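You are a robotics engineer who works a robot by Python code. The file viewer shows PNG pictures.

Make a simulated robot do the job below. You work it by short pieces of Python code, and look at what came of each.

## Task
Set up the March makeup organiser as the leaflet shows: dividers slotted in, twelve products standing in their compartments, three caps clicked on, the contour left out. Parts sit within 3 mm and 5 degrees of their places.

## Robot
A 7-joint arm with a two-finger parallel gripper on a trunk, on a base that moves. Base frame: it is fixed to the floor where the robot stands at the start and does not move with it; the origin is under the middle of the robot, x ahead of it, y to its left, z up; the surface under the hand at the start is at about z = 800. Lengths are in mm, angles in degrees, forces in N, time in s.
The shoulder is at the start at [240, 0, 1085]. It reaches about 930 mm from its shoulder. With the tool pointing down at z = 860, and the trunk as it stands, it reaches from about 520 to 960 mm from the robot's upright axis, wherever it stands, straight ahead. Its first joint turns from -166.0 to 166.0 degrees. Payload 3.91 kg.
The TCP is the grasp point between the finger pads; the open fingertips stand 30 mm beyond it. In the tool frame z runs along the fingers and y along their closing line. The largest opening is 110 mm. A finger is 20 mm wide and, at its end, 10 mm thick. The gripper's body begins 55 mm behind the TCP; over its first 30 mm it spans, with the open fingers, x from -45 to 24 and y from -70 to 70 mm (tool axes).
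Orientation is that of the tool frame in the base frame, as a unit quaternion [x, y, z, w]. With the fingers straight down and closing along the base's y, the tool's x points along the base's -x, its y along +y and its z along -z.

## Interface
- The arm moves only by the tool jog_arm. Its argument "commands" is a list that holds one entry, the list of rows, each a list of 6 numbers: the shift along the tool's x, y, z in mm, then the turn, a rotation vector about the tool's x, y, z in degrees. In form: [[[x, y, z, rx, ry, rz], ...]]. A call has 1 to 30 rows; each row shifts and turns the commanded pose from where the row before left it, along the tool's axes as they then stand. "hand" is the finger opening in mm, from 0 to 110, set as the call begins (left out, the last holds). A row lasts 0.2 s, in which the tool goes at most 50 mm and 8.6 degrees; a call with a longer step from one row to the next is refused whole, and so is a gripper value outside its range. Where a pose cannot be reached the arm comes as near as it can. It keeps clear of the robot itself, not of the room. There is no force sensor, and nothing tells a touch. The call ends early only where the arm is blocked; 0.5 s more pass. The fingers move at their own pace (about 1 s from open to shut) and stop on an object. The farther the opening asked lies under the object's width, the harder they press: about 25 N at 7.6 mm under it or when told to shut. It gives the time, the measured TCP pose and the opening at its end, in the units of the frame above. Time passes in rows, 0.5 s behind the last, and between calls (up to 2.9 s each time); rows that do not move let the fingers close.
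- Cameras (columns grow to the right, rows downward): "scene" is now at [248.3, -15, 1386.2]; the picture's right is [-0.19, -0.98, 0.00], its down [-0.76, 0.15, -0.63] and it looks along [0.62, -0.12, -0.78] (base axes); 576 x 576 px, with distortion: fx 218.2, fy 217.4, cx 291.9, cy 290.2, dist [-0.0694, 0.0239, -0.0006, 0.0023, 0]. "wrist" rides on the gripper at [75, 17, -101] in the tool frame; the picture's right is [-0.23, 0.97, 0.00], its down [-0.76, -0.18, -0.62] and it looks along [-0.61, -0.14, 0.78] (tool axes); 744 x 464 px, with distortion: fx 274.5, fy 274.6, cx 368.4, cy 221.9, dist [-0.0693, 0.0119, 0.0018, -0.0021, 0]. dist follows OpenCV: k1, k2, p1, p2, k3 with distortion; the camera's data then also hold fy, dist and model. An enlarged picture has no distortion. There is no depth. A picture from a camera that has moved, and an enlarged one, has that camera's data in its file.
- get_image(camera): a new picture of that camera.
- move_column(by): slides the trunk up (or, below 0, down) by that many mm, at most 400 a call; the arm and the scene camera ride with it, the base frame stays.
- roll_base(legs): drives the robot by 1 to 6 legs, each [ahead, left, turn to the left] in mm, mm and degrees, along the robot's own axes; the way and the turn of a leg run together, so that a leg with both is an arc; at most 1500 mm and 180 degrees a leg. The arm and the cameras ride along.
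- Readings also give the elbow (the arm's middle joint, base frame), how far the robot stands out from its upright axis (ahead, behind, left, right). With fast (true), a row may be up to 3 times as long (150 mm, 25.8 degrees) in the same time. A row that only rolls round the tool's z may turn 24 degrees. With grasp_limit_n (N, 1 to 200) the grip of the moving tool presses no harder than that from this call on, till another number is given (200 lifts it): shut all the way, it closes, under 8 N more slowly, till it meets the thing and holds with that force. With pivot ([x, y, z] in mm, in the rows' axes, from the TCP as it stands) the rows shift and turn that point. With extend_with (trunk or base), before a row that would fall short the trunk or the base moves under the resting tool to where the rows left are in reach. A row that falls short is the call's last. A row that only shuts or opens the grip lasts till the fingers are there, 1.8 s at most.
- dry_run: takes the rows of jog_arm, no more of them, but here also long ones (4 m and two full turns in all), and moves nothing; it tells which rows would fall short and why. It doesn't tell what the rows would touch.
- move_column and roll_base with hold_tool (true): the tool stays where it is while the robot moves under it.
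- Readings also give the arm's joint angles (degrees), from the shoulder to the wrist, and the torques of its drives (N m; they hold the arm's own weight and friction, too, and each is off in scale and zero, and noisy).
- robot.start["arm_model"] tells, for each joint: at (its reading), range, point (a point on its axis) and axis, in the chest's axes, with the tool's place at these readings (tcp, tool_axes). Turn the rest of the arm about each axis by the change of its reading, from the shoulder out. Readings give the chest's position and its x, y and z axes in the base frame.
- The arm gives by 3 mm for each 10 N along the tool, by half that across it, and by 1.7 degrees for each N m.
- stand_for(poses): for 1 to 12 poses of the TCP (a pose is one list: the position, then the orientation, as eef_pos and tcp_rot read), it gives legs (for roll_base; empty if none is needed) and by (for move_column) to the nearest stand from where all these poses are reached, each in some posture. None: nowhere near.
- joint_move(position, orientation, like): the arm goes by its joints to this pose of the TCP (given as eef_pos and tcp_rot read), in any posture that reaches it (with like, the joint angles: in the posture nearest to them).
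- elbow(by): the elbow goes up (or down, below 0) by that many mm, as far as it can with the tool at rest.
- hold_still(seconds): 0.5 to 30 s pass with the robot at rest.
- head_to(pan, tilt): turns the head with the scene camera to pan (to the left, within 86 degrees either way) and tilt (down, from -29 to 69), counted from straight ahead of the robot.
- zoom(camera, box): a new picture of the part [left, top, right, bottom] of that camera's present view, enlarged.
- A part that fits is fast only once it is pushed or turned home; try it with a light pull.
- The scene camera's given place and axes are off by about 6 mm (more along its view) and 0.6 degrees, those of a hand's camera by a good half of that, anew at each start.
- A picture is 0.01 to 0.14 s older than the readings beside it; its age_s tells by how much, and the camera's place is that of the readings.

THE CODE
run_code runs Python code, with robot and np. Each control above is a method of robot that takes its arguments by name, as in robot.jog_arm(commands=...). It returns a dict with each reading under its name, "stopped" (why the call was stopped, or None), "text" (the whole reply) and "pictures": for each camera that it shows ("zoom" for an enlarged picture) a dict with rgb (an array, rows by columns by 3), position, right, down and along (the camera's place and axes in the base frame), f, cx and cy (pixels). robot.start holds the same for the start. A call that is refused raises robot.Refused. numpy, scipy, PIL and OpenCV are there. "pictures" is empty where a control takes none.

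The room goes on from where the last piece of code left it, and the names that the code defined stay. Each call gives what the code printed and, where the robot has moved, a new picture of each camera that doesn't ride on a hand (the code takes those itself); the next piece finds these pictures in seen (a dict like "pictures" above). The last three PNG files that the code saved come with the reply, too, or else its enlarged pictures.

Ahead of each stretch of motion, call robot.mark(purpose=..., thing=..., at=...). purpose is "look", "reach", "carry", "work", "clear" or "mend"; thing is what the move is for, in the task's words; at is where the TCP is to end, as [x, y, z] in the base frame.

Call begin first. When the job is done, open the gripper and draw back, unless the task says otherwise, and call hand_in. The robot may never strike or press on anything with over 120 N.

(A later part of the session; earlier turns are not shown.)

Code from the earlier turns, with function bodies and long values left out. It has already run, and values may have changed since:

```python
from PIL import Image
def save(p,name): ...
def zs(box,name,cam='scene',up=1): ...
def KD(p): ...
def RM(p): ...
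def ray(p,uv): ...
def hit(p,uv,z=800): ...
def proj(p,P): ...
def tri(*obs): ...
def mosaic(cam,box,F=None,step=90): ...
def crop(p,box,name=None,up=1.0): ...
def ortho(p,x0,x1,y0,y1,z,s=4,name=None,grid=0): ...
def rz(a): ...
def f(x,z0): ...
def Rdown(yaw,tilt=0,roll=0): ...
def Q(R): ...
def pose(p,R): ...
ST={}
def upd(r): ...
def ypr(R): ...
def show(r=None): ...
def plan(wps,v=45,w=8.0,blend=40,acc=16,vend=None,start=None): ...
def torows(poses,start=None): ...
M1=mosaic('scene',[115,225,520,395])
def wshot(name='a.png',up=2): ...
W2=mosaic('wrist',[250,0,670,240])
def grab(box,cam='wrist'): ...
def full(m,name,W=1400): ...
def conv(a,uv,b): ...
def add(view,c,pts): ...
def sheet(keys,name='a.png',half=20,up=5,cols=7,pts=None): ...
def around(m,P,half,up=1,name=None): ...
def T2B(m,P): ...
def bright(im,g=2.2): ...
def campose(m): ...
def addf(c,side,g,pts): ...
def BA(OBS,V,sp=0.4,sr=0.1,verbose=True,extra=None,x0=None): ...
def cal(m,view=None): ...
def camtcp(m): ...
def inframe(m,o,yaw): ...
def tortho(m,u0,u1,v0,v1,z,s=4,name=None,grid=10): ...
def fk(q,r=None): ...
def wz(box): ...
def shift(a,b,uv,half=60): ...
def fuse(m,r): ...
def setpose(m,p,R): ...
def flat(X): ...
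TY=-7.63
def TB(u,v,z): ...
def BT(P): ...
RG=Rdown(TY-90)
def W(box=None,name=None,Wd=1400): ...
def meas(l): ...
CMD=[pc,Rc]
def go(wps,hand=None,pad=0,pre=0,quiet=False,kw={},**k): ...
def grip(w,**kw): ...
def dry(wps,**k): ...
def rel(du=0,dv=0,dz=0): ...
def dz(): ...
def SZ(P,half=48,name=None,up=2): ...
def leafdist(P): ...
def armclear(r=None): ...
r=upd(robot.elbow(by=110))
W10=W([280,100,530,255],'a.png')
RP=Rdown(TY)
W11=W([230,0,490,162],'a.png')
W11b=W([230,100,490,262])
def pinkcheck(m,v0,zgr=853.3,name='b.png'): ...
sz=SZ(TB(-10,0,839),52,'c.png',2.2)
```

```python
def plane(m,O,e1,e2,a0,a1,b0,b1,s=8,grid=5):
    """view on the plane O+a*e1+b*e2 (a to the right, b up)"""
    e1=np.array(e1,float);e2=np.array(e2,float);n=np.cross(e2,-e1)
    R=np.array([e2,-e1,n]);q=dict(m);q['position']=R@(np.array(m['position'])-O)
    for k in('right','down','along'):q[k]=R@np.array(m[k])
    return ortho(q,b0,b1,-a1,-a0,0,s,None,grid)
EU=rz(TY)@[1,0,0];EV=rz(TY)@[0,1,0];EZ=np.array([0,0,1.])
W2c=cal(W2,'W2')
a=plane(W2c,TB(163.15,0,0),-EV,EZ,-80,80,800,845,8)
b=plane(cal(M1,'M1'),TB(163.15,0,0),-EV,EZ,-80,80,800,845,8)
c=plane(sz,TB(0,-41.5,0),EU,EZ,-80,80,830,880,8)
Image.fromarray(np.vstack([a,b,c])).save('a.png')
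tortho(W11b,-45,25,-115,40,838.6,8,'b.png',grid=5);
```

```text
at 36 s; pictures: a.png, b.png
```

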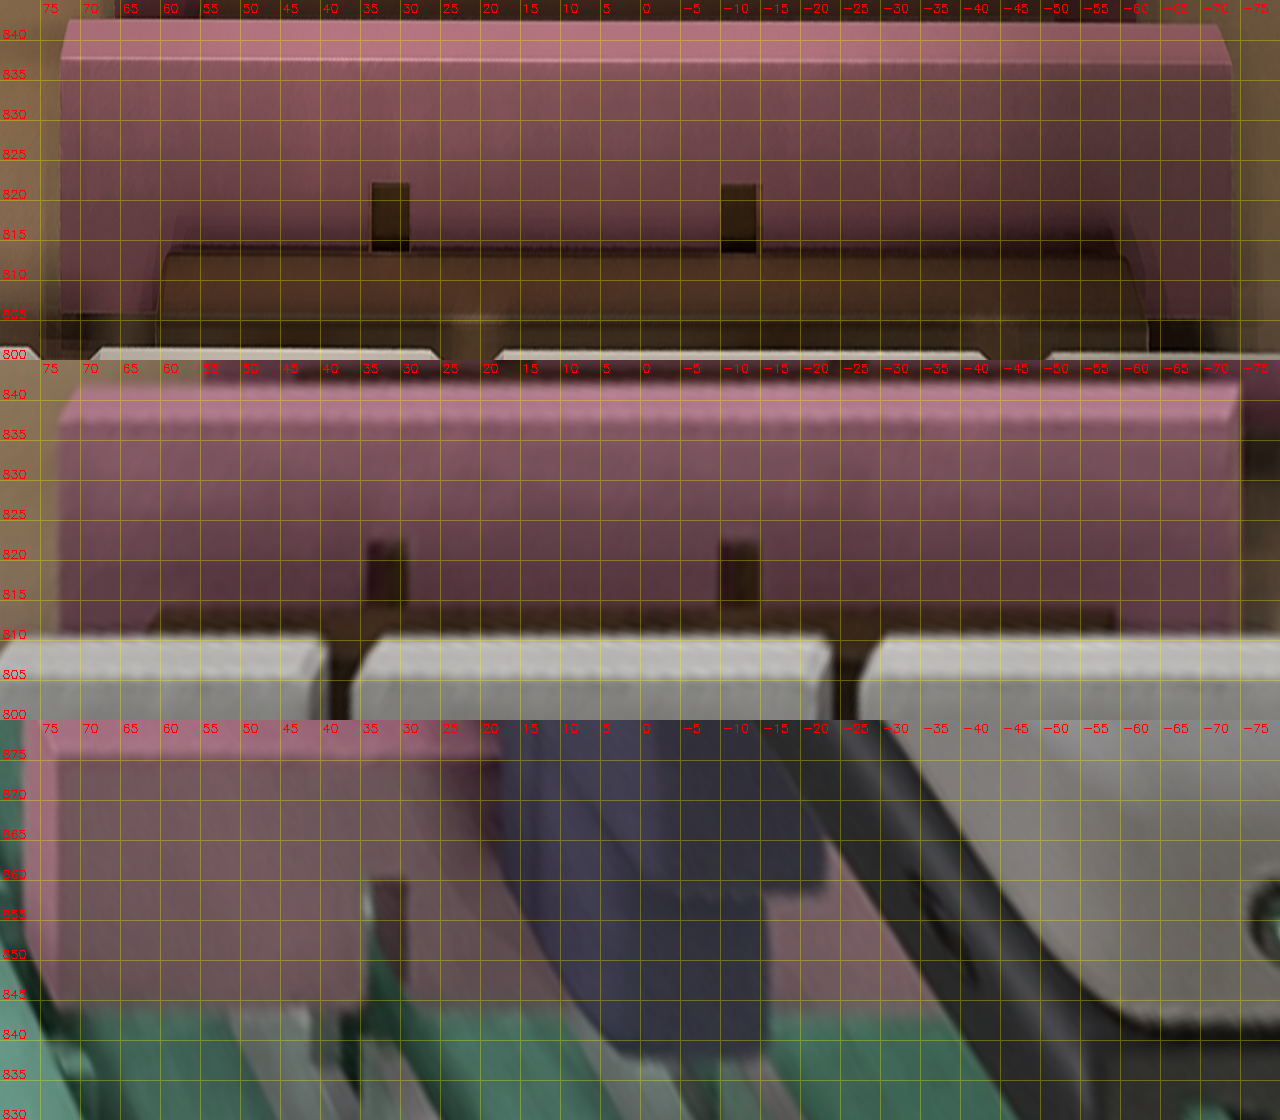

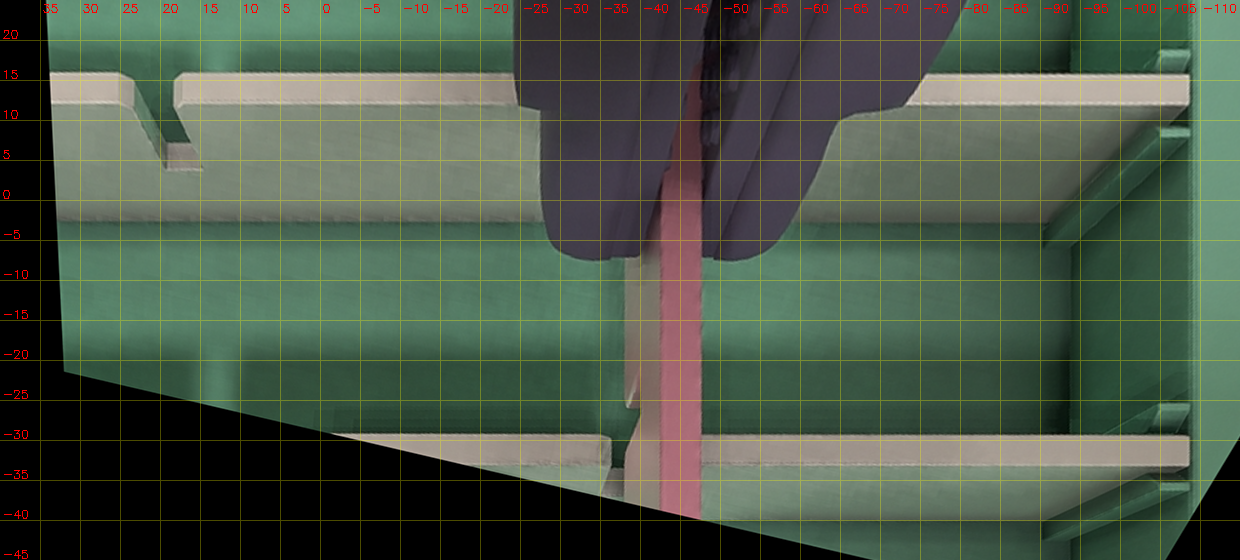

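```python
robot.mark(purpose='work',thing='first pink divider into its slots',at=TB(-7.6,-39,855).tolist())
def slide(du,dv):
    go([(rel(du,dv,-3),None),(TB(*(BT(CMD[0])[:2]+[du,dv]),881.5),None)],v=5,acc=4,blend=2)
    if dz()<2:
        go([(rel(0,0,-17),None)],v=7,acc=5,vend=3)
    if dz()<2:
        go([(rel(0,0,-14),None)],v=6,acc=5,vend=2.5)
slide(-0.4,0.8)
sz=SZ(TB(-10,0,839),52,'a.png',2.2)
W12=W([230,0,490,162],'b.png')
```

```text
3 rows; err(tray axes) [ 0.02 -0.31  0.8 ] uvz [ -7.98 -39.11 882.3 ]
t 37.2 p [654.7 262.8 882.3] ypr [-7.68 -0.12  0.11] grip 2.9 stop None 
  q [26.6, 105.4, -98.1, 125.3, -81.6, 74.6, -83.7] elbow [612.9, -84.6, 1174.7] base [72.0, 116.6, -7.8] chest [207.4, 96.5, 1085.7] 
  tq [-1.27, 16.17, 7.09, -2.36, -0.29, 0.15, 0.13]
4 rows; err(tray axes) [ 2.19  0.09 -1.  ] uvz [ -5.81 -38.71 863.5 ]
t 38.3 p [656.9 262.9 863.5] ypr [-7.8  -0.12  0.11] grip 2.9 stop None 
  q [25.8, 104.2, -100.4, 125.1, -83.9, 73.5, -82.9] elbow [617.7, -82.1, 1167.8] base [72.0, 116.6, -7.8] chest [207.2, 96.4, 1085.8] 
  tq [-1.58, 15.86, 7.8, -2.09, -0.36, -0.17, 0.14]
4 rows; err(tray axes) [ 2.03 -0.24  4.  ] uvz [ -5.97 -39.04 854.5 ]
t 39.3 p [656.7 262.6 854.5] ypr [-7.68 -0.12  0.11] grip 2.9 stop None 
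  q [25.5, 103.4, -101.6, 124.9, -85.2, 72.8, -82.8] elbow [618.0, -82.8, 1162.2] base [72.0, 116.6, -7.8] chest [204.9, 95.9, 1087.2] 
  tq [0.51, 13.15, 2.75, -1.42, -0.76, 0.2, 0.06]
at 39 s; pictures: scene, a.png, b.png
```

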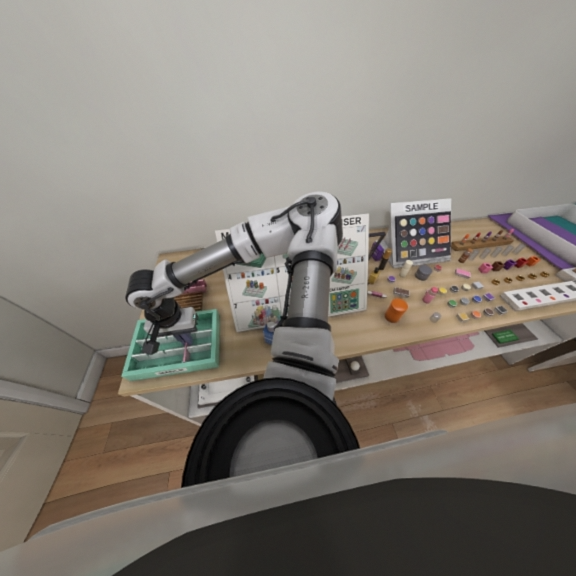

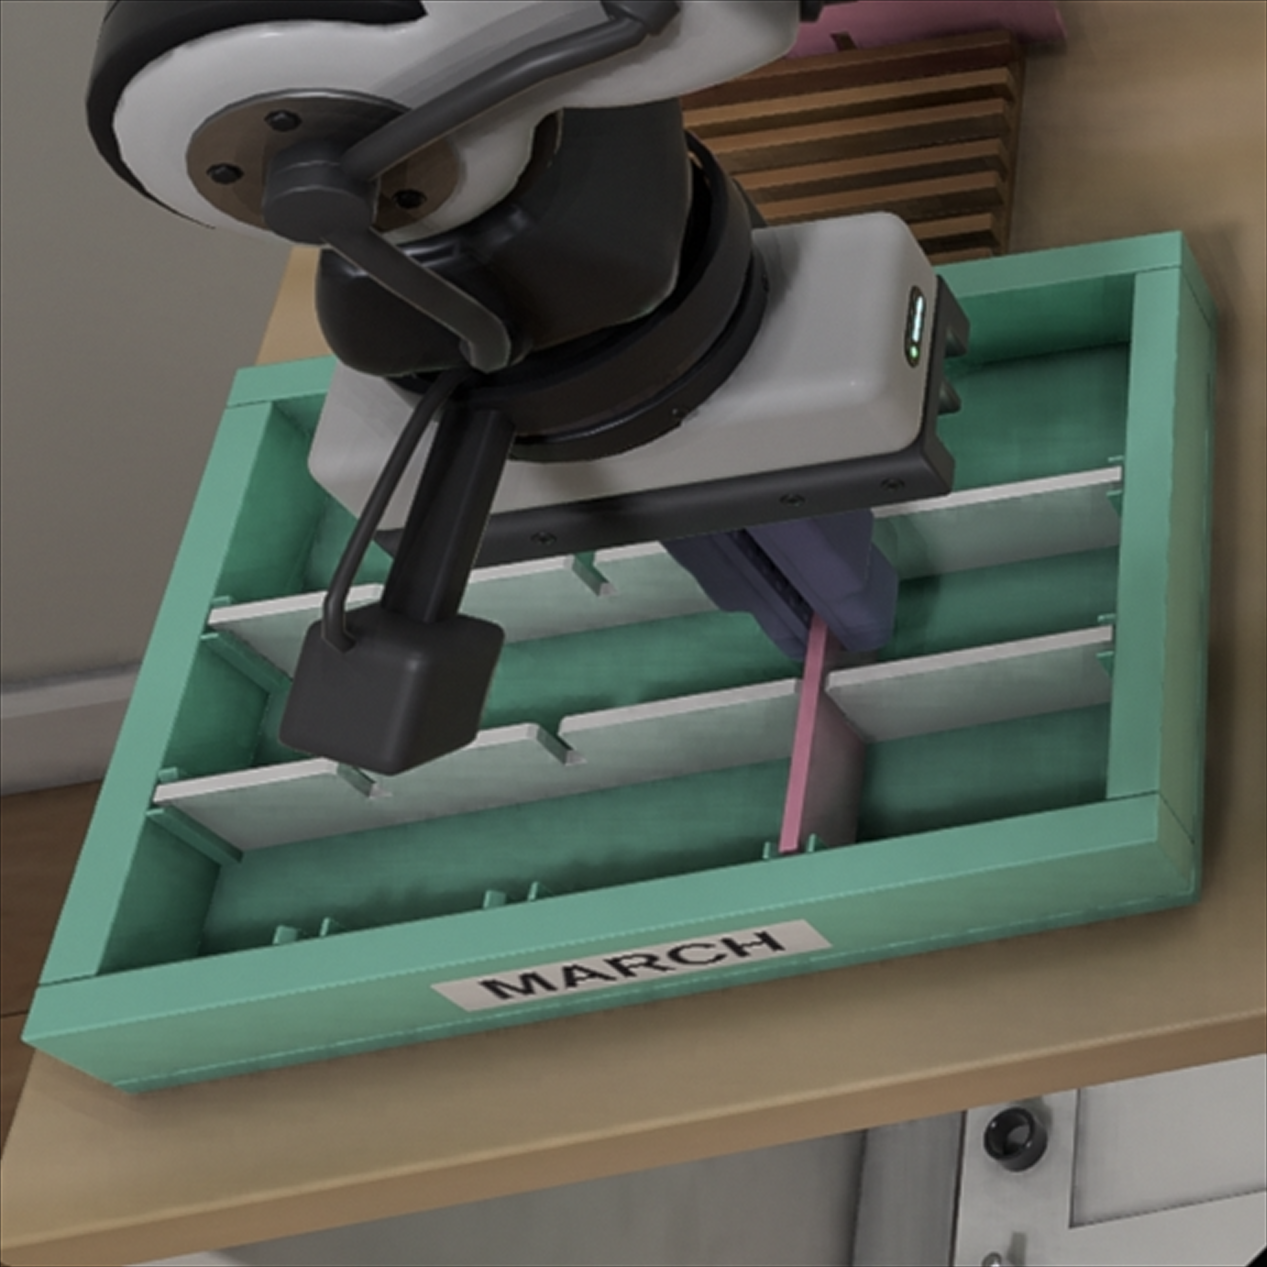

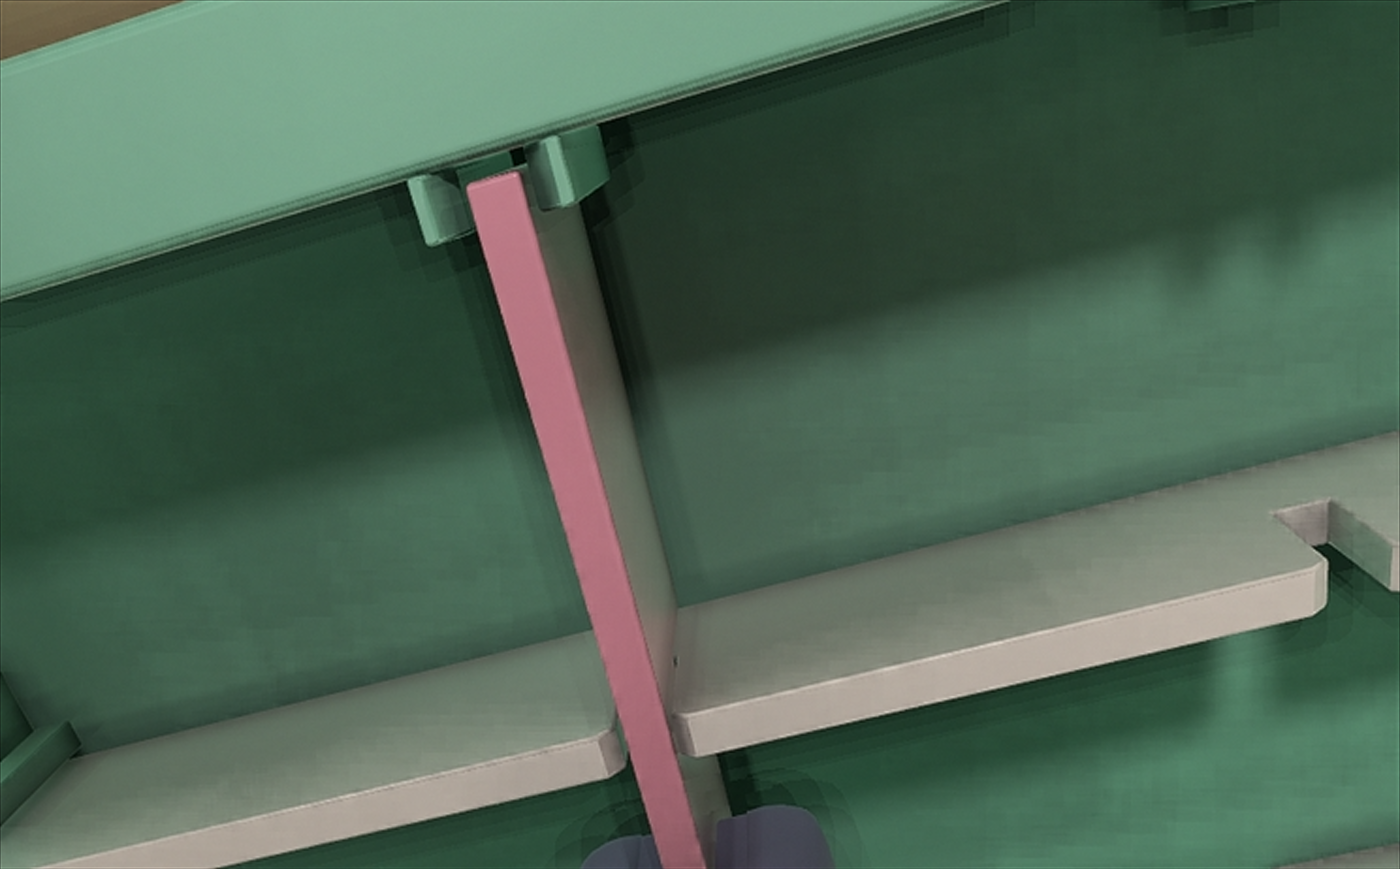

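```python
def ride(fn,**k):
    """base or trunk move with the arm riding along; keeps the commanded pose in step"""
    r0=ST['r'];p0,R0=ST['p'].copy(),ST['R'].copy();r=upd(fn(**k))
    if r['stopped']:print('STOPPED',r['stopped'])
    p,R,_=fk(r['joint angles'],r)
    CMD[:]=[0.7*ST['p']+0.3*p,ST['R'].copy()];show();return r
robot.mark(purpose='clear',thing='first pink divider',at=TB(-7.6,-39,930).tolist())
grip(16)
ride(robot.move_column,by=80);print(ST['r']['trunk travel left (down, up)'])
robot.mark(purpose='reach',thing='second pink divider',at=TB(192,7,853).tolist())
ride(robot.roll_base,legs=[[15,85,0]])
```

```text
grip 15.9 t 40.1 uvz [ -7.13 -40.2  850.6 ] d [ 0.87 -1.4   0.1 ] None
t 41.6 p [656.4 262.6 930.3] ypr [-7.8  -0.24  0.21] grip 15.9 stop None 
  q [25.4, 103.2, -102.4, 125.0, -85.9, 72.2, -82.6] elbow [616.9, -81.1, 1240.2] base [72.0, 116.6, -7.8] chest [206.8, 96.6, 1167.1] 
  tq [-0.11, 16.67, 7.98, -1.01, -0.15, -0.12, 0.08]
[-680.0, 2.0]
t 43.2 p [682.7 345.3 931. ] ypr [-7.68 -0.24  0.21] grip 15.9 stop None 
  q [25.5, 103.3, -102.4, 125.0, -85.8, 72.2, -82.6] elbow [643.9, 1.3, 1243.7] base [93.1, 197.4, -7.9] chest [234.6, 180.2, 1167.1] 
  tq [-0.97, 16.18, 7.99, -1.7, -0.27, -0.09, 0.16]
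at 43 s; pictures: scene
```

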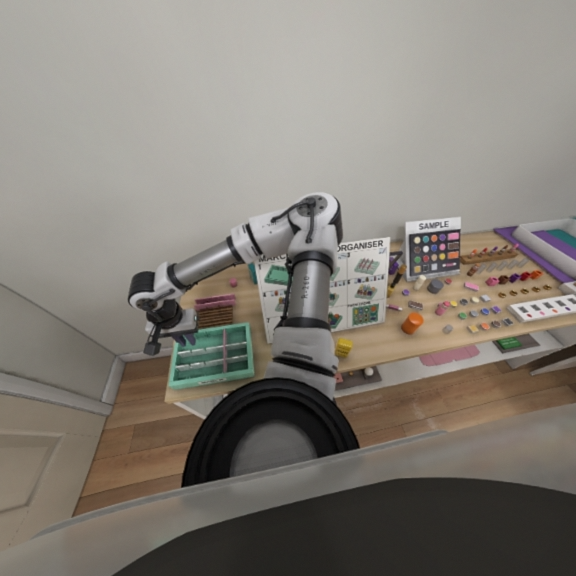

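```python
S3=cal(mosaic('scene',[160,240,290,395]));full(S3,'c.png',1000)
go([(TB(192,7,925),RG)],v=42,w=8.3,acc=16);print(armclear())
W13=W([400,0,744,330],'a.png')
W13b=W([230,0,490,162])
tortho(W13b,160,235,-30,80,837.5,8,'b.png',grid=5);print(BT(W13b['tcp'][0]),ypr(W13b['tcp'][1]))
```

```text
14 rows; err(tray axes) [-1.62 -0.16 -0.4 ] uvz [190.38   6.84 924.6 ]
t 46.5 p [857.4 282.  924.6] ypr [-97.7   -0.01   0.16] grip 15.9 stop None 
  q [24.6, 102.2, -107.0, 95.0, -79.1, 72.3, -23.2] elbow [648.7, 4.2, 1232.7] base [93.2, 197.8, -7.9] chest [234.7, 180.2, 1167.1] 
  tq [-0.26, 20.68, 8.16, -2.31, -0.34, -0.18, 0.14]
{'upper': np.float64(226.5951352408327), 'elbow': np.float64(159.56948004455282), 'fore': np.float64(127.68889501307893), 'hand': np.float64(178.66915811255916)}
[190.95   7.15 924.69] [-97.74   0.07   0.25]
at 46 s; pictures: scene, c.png, a.png, b.png
```

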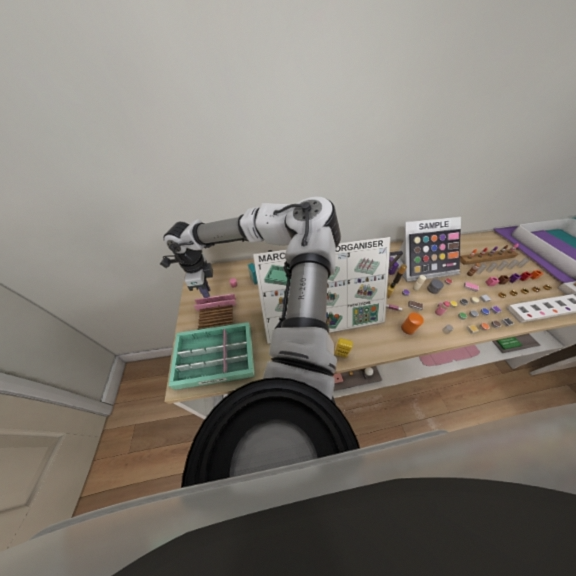

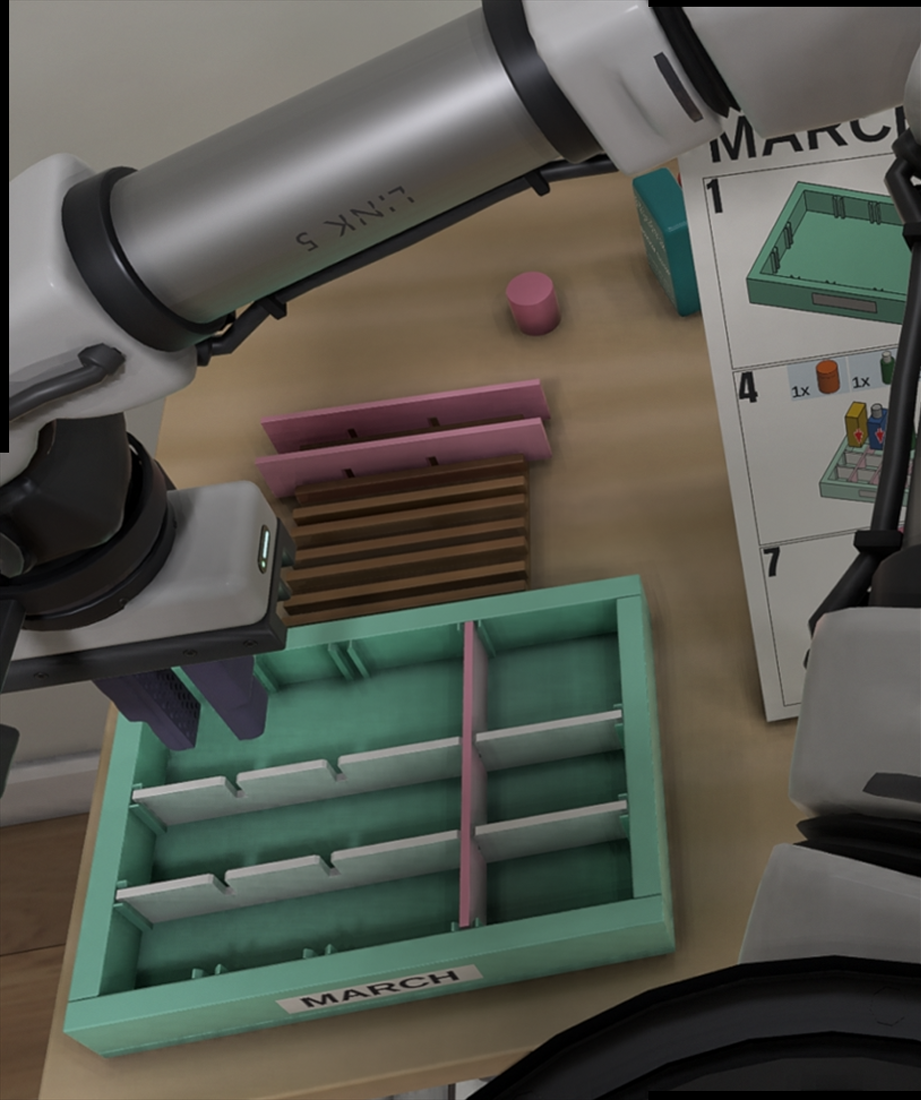

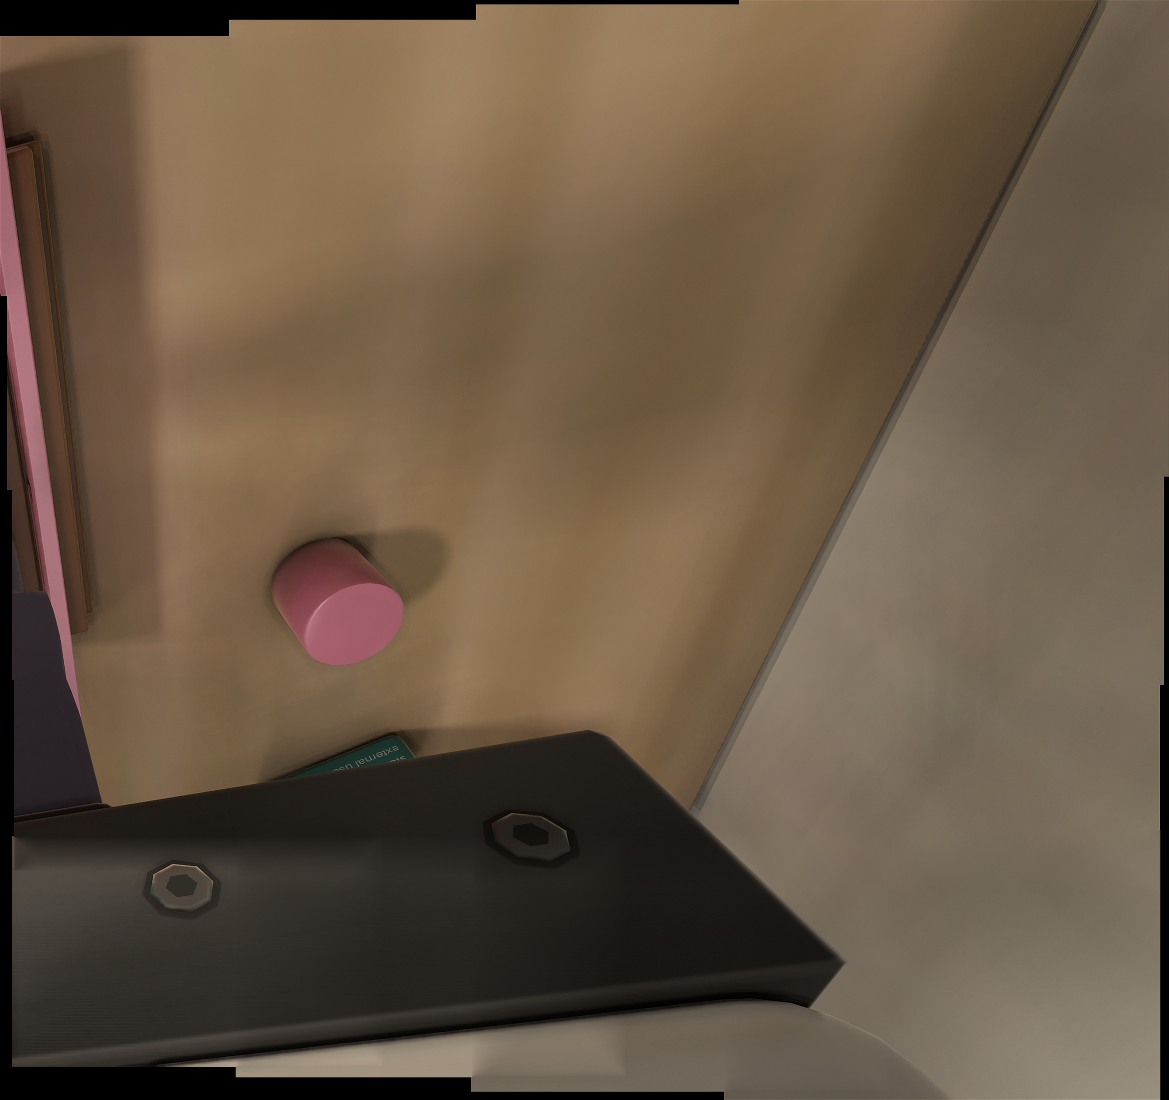

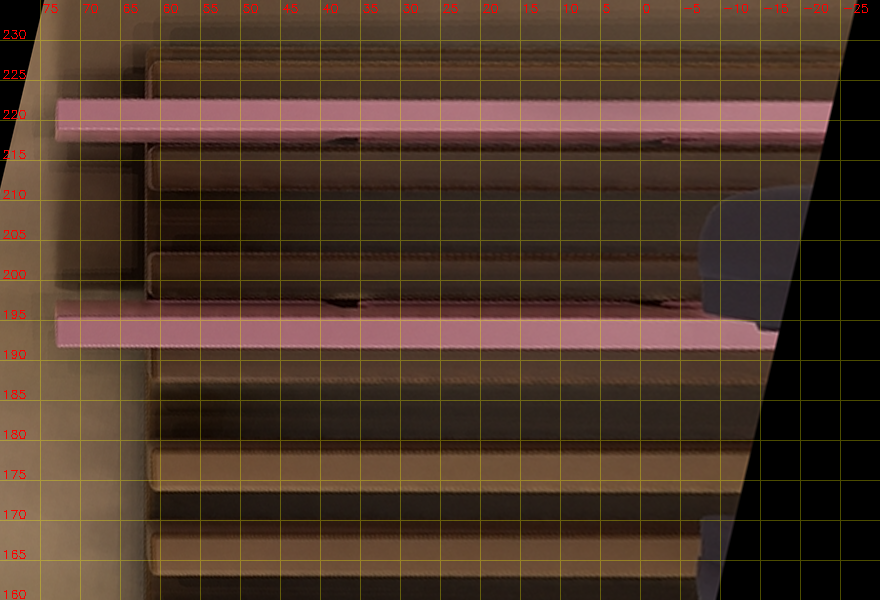

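```python
go([(rel(2.2,0.4,-35),None),(rel(2.2,0.4,-72),None)],v=30,acc=12,vend=7);print(armclear())
W14=W([280,100,530,255]);tortho(W14,175,225,-45,50,837.5,10,'c.png',grid=5);print(BT(W14['tcp'][0]))
```

```text
6 rows; err(tray axes) [-2.17  0.67 -1.5 ] uvz [192.03   8.07 851.5 ]
t 48.1 p [859.2 283.  851.5] ypr [-97.7    0.06   0.25] grip 15.9 stop None 
  q [22.4, 96.1, -112.5, 92.0, -84.5, 67.4, -22.8] elbow [660.7, 13.1, 1194.4] base [93.2, 197.8, -7.9] chest [234.5, 180.2, 1167.1] 
  tq [-0.77, 20.81, 8.28, -2.01, -0.43, -0.28, 0.09]
{'upper': np.float64(190.9062238428413), 'elbow': np.float64(109.9032540955835), 'fore': np.float64(77.76532570225602), 'hand': np.float64(179.40027085389798)}
[192.98   7.89 851.75]
at 48 s; pictures: scene, c.png
```

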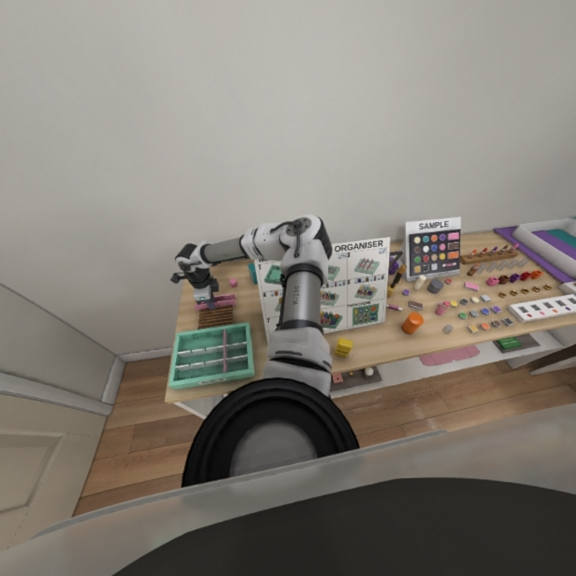

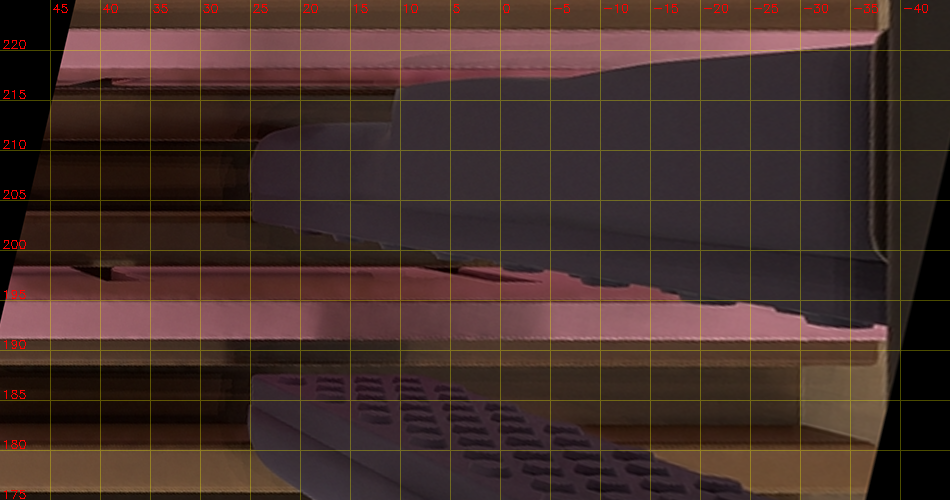

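```python
TO=TB(1.0,-0.65,0);CMD[0]=CMD[0]+rz(TY)@[-1.1,0.4,-0.9]
grip(0);zgr=851.8
robot.mark(purpose='carry',thing='second pink divider',at=TB(-7.9,22,854).tolist())
go([(rel(0,0,55),RG),(TB(-7.9,22,904),RP),(TB(-7.9,22,888.5),RP)],blend=[12,8],v=40,w=8.3,acc=14,vend=7)
def pinkcheck(m,v0,zgr,name='b.png'):
    zd=837.5+m['tcp'][0][2]-zgr
    a=tortho(m,-88,-10,v0-22,v0+22,839.8,13,grid=5);b=tortho(m,-88,-10,v0-22,v0+22,zd,13,grid=5)
    Image.fromarray(np.hstack([a,b])).save(name);print(BT(m['tcp'][0]),ypr(m['tcp'][1]))
W15=W([230,0,490,162]);pinkcheck(W15,22,zgr)
```

```text
grip 3.1 t 48.6 uvz [191.98   7.63 852.8 ] d [-0.12 -0.82  0.7 ] None
17 rows; err(tray axes) [-0.67  0.54 -0.8 ] uvz [ -8.57  22.54 887.7 ]
t 52.3 p [663.2 323.2 887.7] ypr [-7.8   0.02 -0.23] grip 2.9 stop None 
  q [27.4, 101.8, -108.8, 128.9, -92.3, 68.3, -80.1] elbow [637.0, -12.3, 1229.0] base [93.2, 197.8, -7.9] chest [234.6, 180.2, 1167.1] 
  tq [-0.68, 15.96, 7.29, -0.7, -0.38, -0.23, 0.21]
[ -7.96  22.56 887.76] [-7.82  0.   -0.26]
at 52 s; pictures: scene, b.png
```

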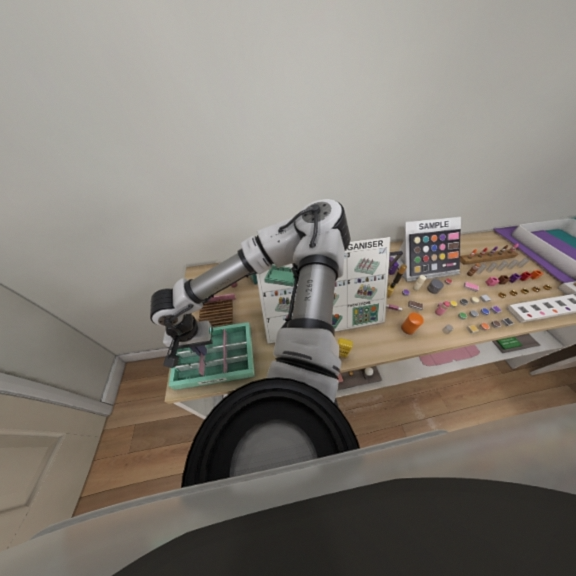

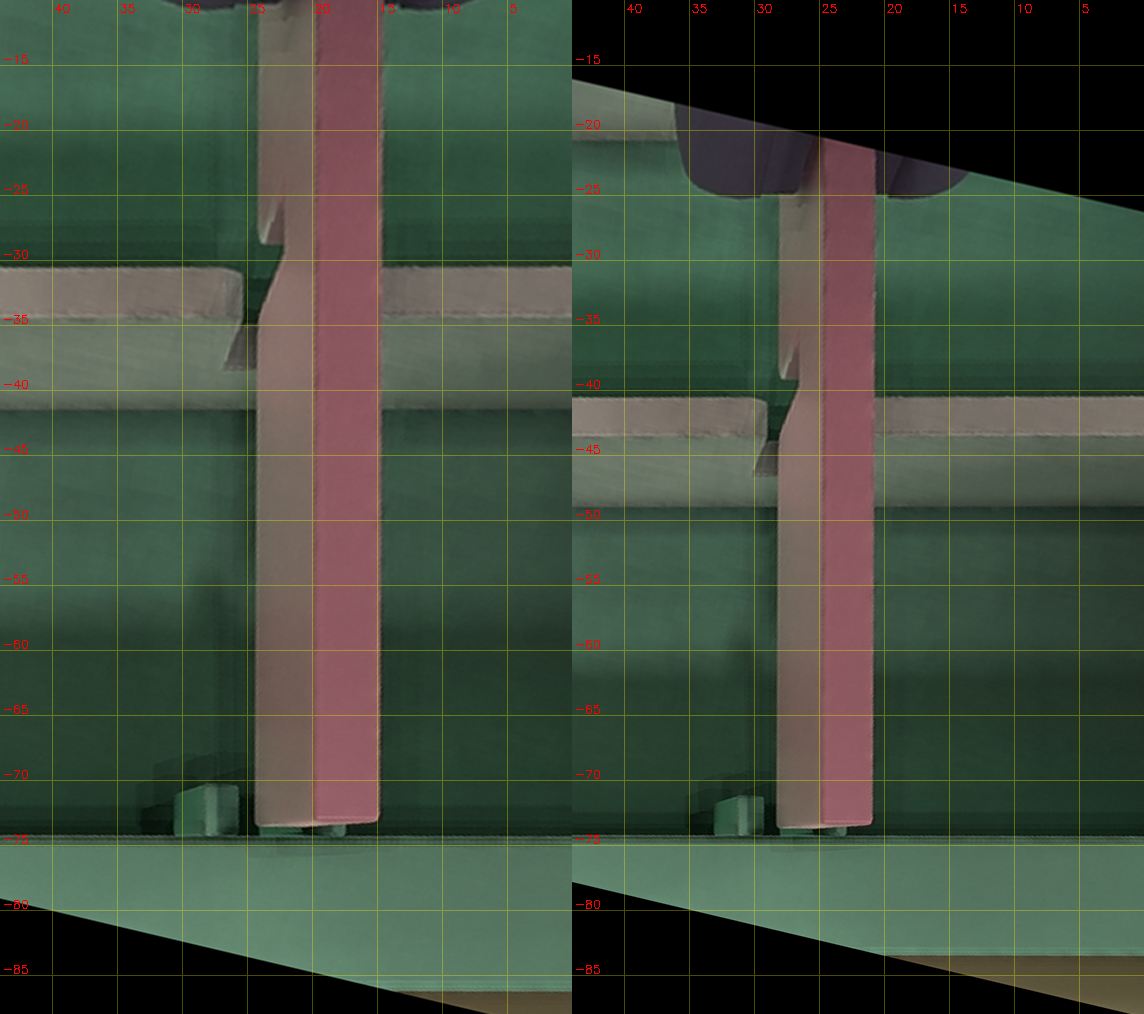

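```python
def slide(du,dv,zend):
    go([(rel(du,dv,-3),None),(rel(du,dv,-8.5),None)],v=5,acc=4,blend=2,quiet=True);print(dz())
    if dz()<2:
        go([(rel(0,0,-17),None)],v=7,acc=5,vend=3,quiet=True);print(dz())
    if dz()<2:
        go([(rel(0,0,zend-CMD[0][2]),None)],v=6,acc=5,vend=2.5)
robot.mark(purpose='work',thing='second pink divider into its slots',at=TB(-7.9,22,854).tolist())
slide(0.1,0,850)
W16=W([230,0,490,162],'b.png');sz=SZ(TB(-10,0,839),48,'a.png',2.0)
```

```text
0.7999999999999545
-0.6000000000000227
4 rows; err(tray axes) [ 0.29 -0.63  5.3 ] uvz [ -7.51  21.37 855.3 ]
t 55.2 p [664.1 321.9 855.3] ypr [-7.68 -0.    0.  ] grip 2.9 stop None 
  q [26.1, 98.8, -113.3, 127.3, -97.2, 66.1, -79.2] elbow [646.3, -4.1, 1209.3] base [93.1, 197.7, -7.9] chest [232.4, 180.5, 1166.7] 
  tq [-1.77, 13.88, 4.45, -1.85, -0.96, -0.44, 0.22]
at 55 s; pictures: scene, b.png, a.png
```

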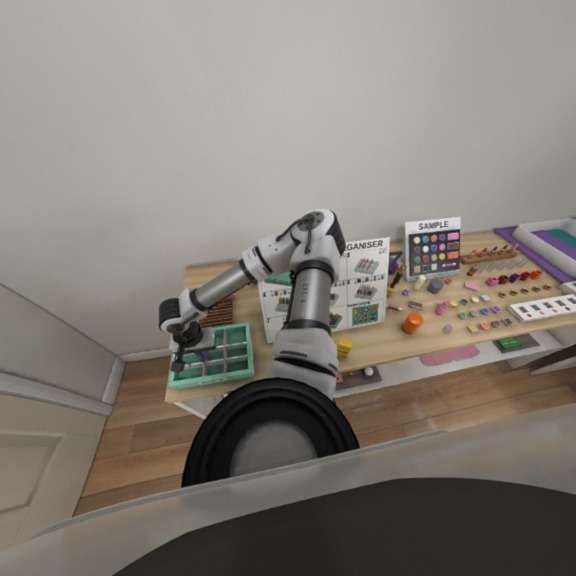

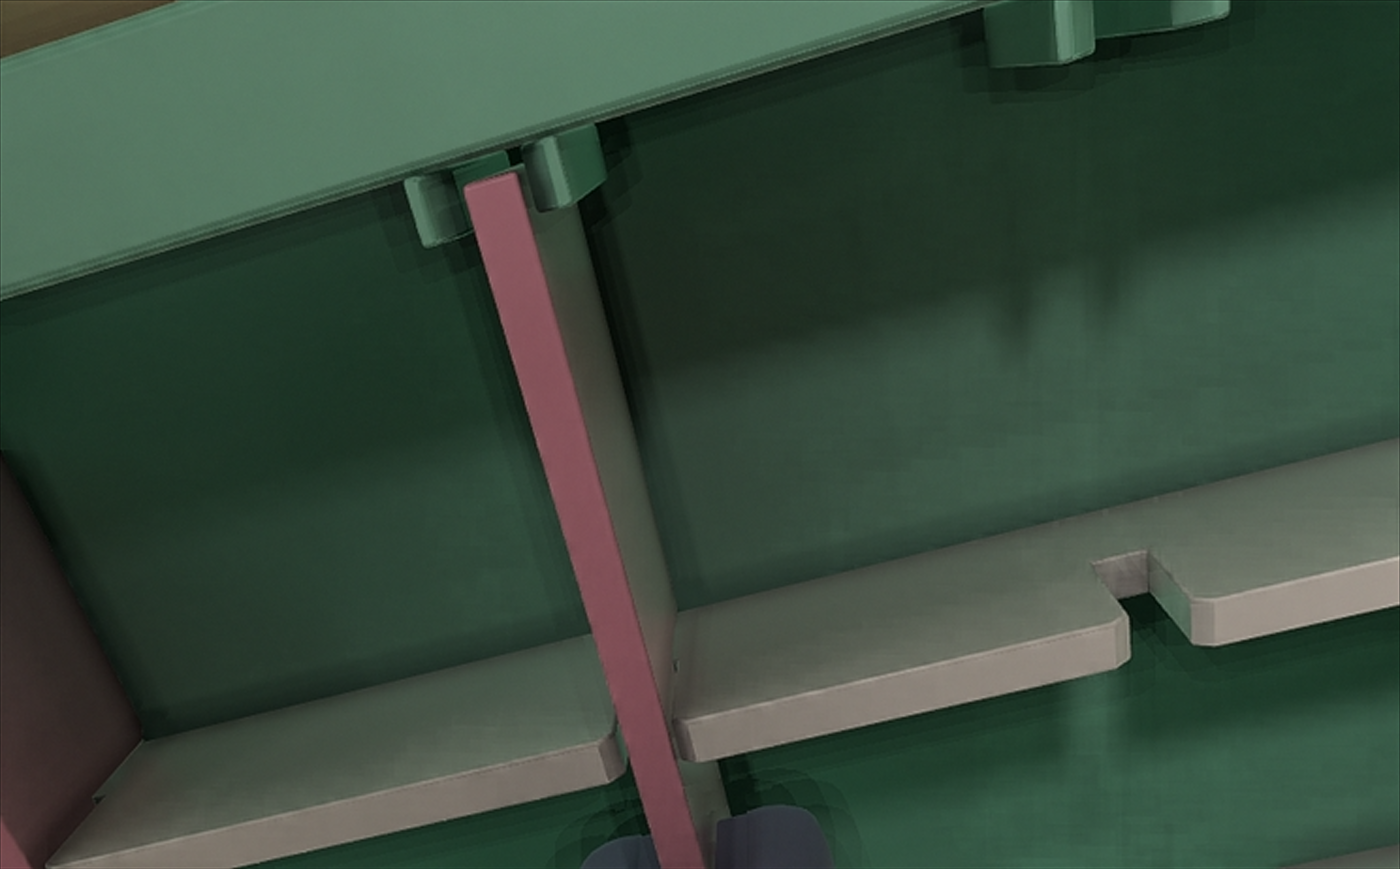

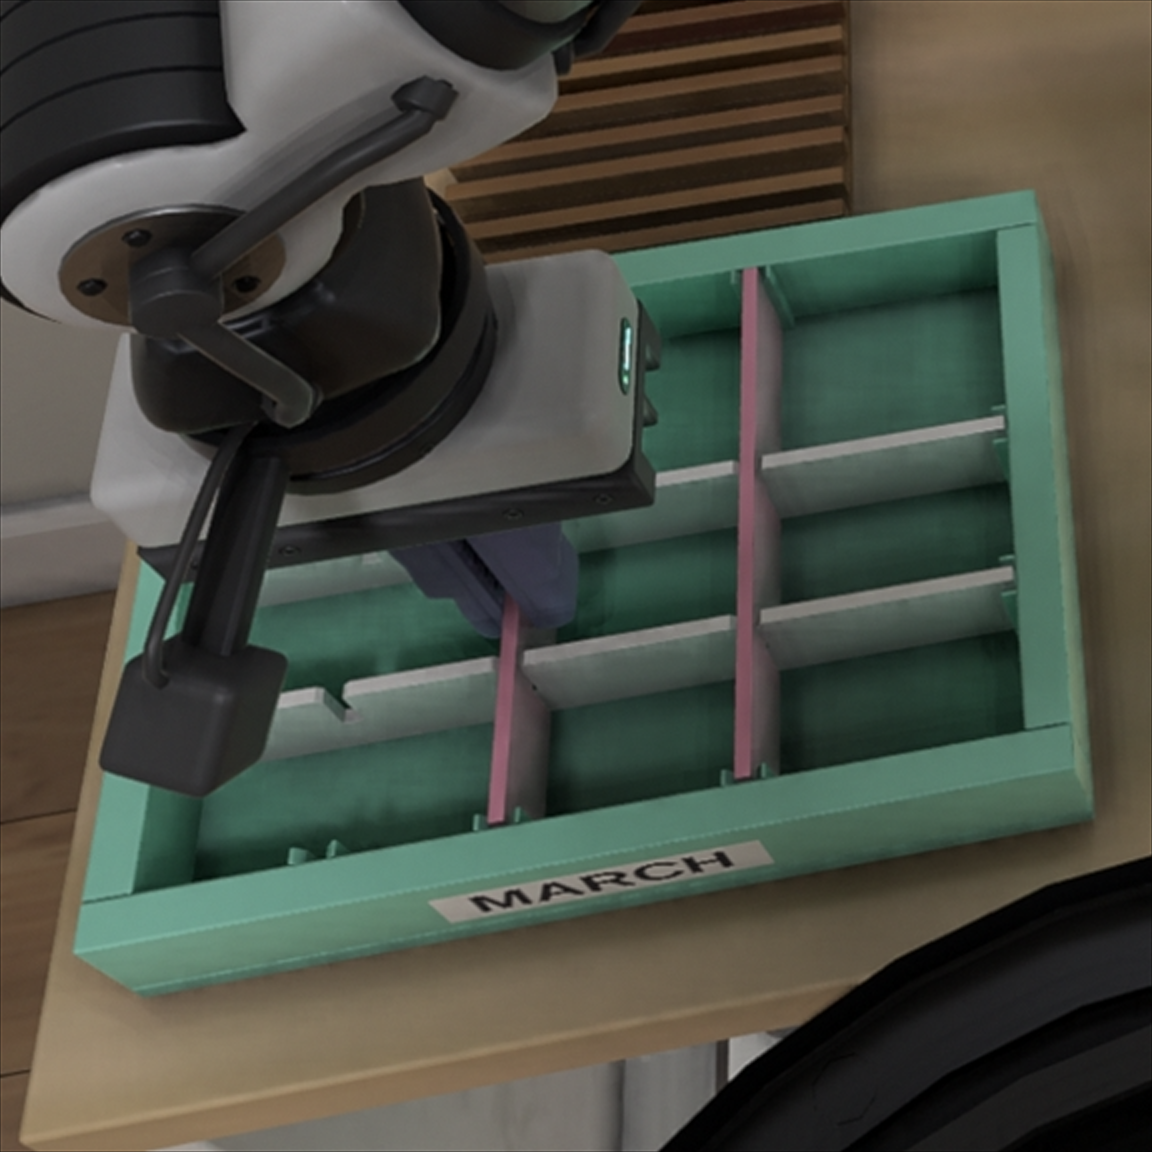

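```python
robot.mark(purpose='clear',thing='second pink divider',at=TB(-7.9,22,895).tolist())
grip(16)
robot.mark(purpose='reach',thing='third pink divider',at=TB(219.3,8.2,853).tolist())
go([(rel(0,0,48),RP),(TB(219.3,8.2,897),RG)],blend=14,v=42,w=8.3,acc=14);print(armclear())
r=upd(robot.elbow(by=60));show();print(armclear())
go([(TB(219.3,8.2,852.5),RG)],v=22,acc=12,vend=7);print(armclear())
W17=W([280,100,530,255]);tortho(W17,200,250,-45,50,837.5,10,'c.png',grid=5);print(BT(W17['tcp'][0]))
```

```text
grip 15.7 t 56.1 uvz [ -8.    22.01 849.5 ] d [-0.2   0.01 -0.5 ] None
15 rows; err(tray axes) [-0.06  1.57  0.3 ] uvz [219.24   9.77 897.3 ]
t 59.5 p [887.3 280.3 897.3] ypr [-97.87  -0.08  -0.09] grip 15.7 stop None 
  q [21.6, 98.5, -108.9, 86.8, -79.8, 71.8, -27.9] elbow [659.6, 20.9, 1206.5] base [93.2, 197.8, -7.9] chest [234.0, 180.5, 1167.2] 
  tq [-0.65, 22.38, 8.05, -2.23, -0.42, -0.16, 0.14]
{'upper': np.float64(203.16463077979), 'elbow': np.float64(129.86240584766492), 'fore': np.float64(102.28023263454168), 'hand': np.float64(185.87268117588644)}
t 60.5 p [887.  280.3 897.7] ypr [-97.7  -0.    0. ] grip 15.7 stop None 
  q [16.4, 109.2, -122.6, 87.0, -65.9, 60.6, -31.7] elbow [662.9, 50.7, 1266.0] base [93.2, 197.8, -7.9] chest [233.8, 180.5, 1166.6] 
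  tq [-0.55, 21.54, 7.14, -3.61, -0.33, -0.06, 0.16]
{'upper': np.float64(250.77886414300585), 'elbow': np.float64(171.81118280795738), 'fore': np.float64(132.9249291693578), 'hand': np.float64(185.61105587768265)}
5 rows; err(tray axes) [ 0.48  0.54 -0.2 ] uvz [219.78   8.74 852.3 ]
t 61.7 p [887.7 279.2 852.3] ypr [-97.7  -0.    0. ] grip 15.7 stop None 
  q [16.3, 102.6, -122.4, 85.0, -72.3, 60.0, -30.0] elbow [671.0, 46.8, 1227.3] base [93.2, 197.8, -7.9] chest [233.4, 180.2, 1168.7] 
  tq [-1.01, 22.44, 7.08, -3.13, -0.31, -0.29, 0.15]
{'upper': np.float64(214.9434698952372), 'elbow': np.float64(129.66129600521418), 'fore': np.float64(96.41525850807324), 'hand': np.float64(184.96421236948913)}
[220.43   8.65 851.98]
at 62 s; pictures: scene, c.png
```

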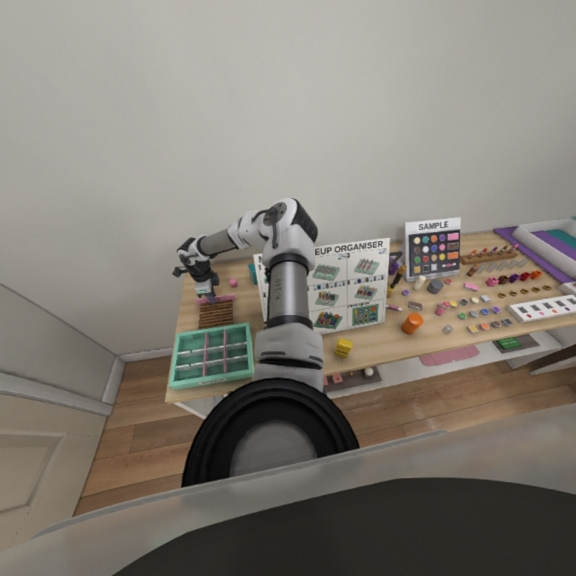

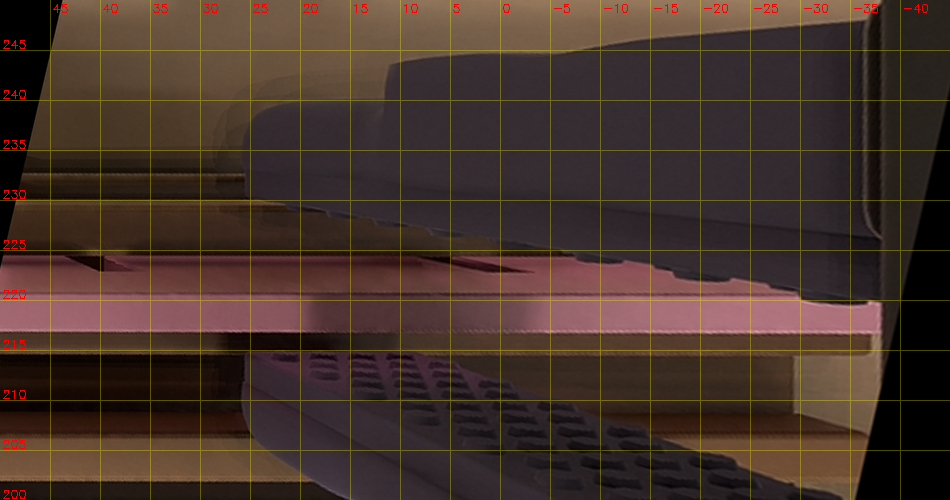

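```python
go([(rel(-1.5,0,0),None)],hand=0,pad=3);zgr=852.1
robot.mark(purpose='carry',thing='third pink divider',at=TB(-7.9,66,854).tolist())
go([(rel(0,0,55),RG),(TB(-8.0,66,904),RP),(TB(-8.0,66,888.7),RP)],blend=[12,8],v=40,w=8.3,acc=14,vend=7)
W18=W([230,0,490,162]);pinkcheck(W18,66,zgr)
```

```text
4 rows; err(tray axes) [ 0.22  0.1  -0.3 ] uvz [218.02   8.3  852.2 ]
t 62.6 p [885.9 279.  852.2] ypr [-97.7  -0.    0. ] grip 3.2 stop None 
  q [16.4, 102.7, -122.4, 85.4, -72.4, 59.8, -29.6] elbow [666.5, 47.4, 1230.6] base [93.2, 197.8, -7.9] chest [233.4, 180.2, 1168.6] 
  tq [-1.18, 22.16, 7.34, -3.36, -0.22, -0.16, 0.11]
17 rows; err(tray axes) [0.49 2.08 0.  ] uvz [ -7.51  68.08 888.7 ]
t 66.4 p [670.3 368.2 888.7] ypr [-7.57  0.12 -0.11] grip 3.2 stop None 
  q [17.6, 106.6, -112.4, 124.0, -87.9, 62.6, -77.5] elbow [660.8, 45.4, 1257.5] base [93.2, 197.8, -7.9] chest [233.4, 180.2, 1168.4] 
  tq [-0.58, 16.83, 7.63, -1.6, -0.3, -0.16, 0.08]
[ -7.51  67.92 888.28] [-7.64  0.16 -0.11]
at 66 s; pictures: scene, b.png
```

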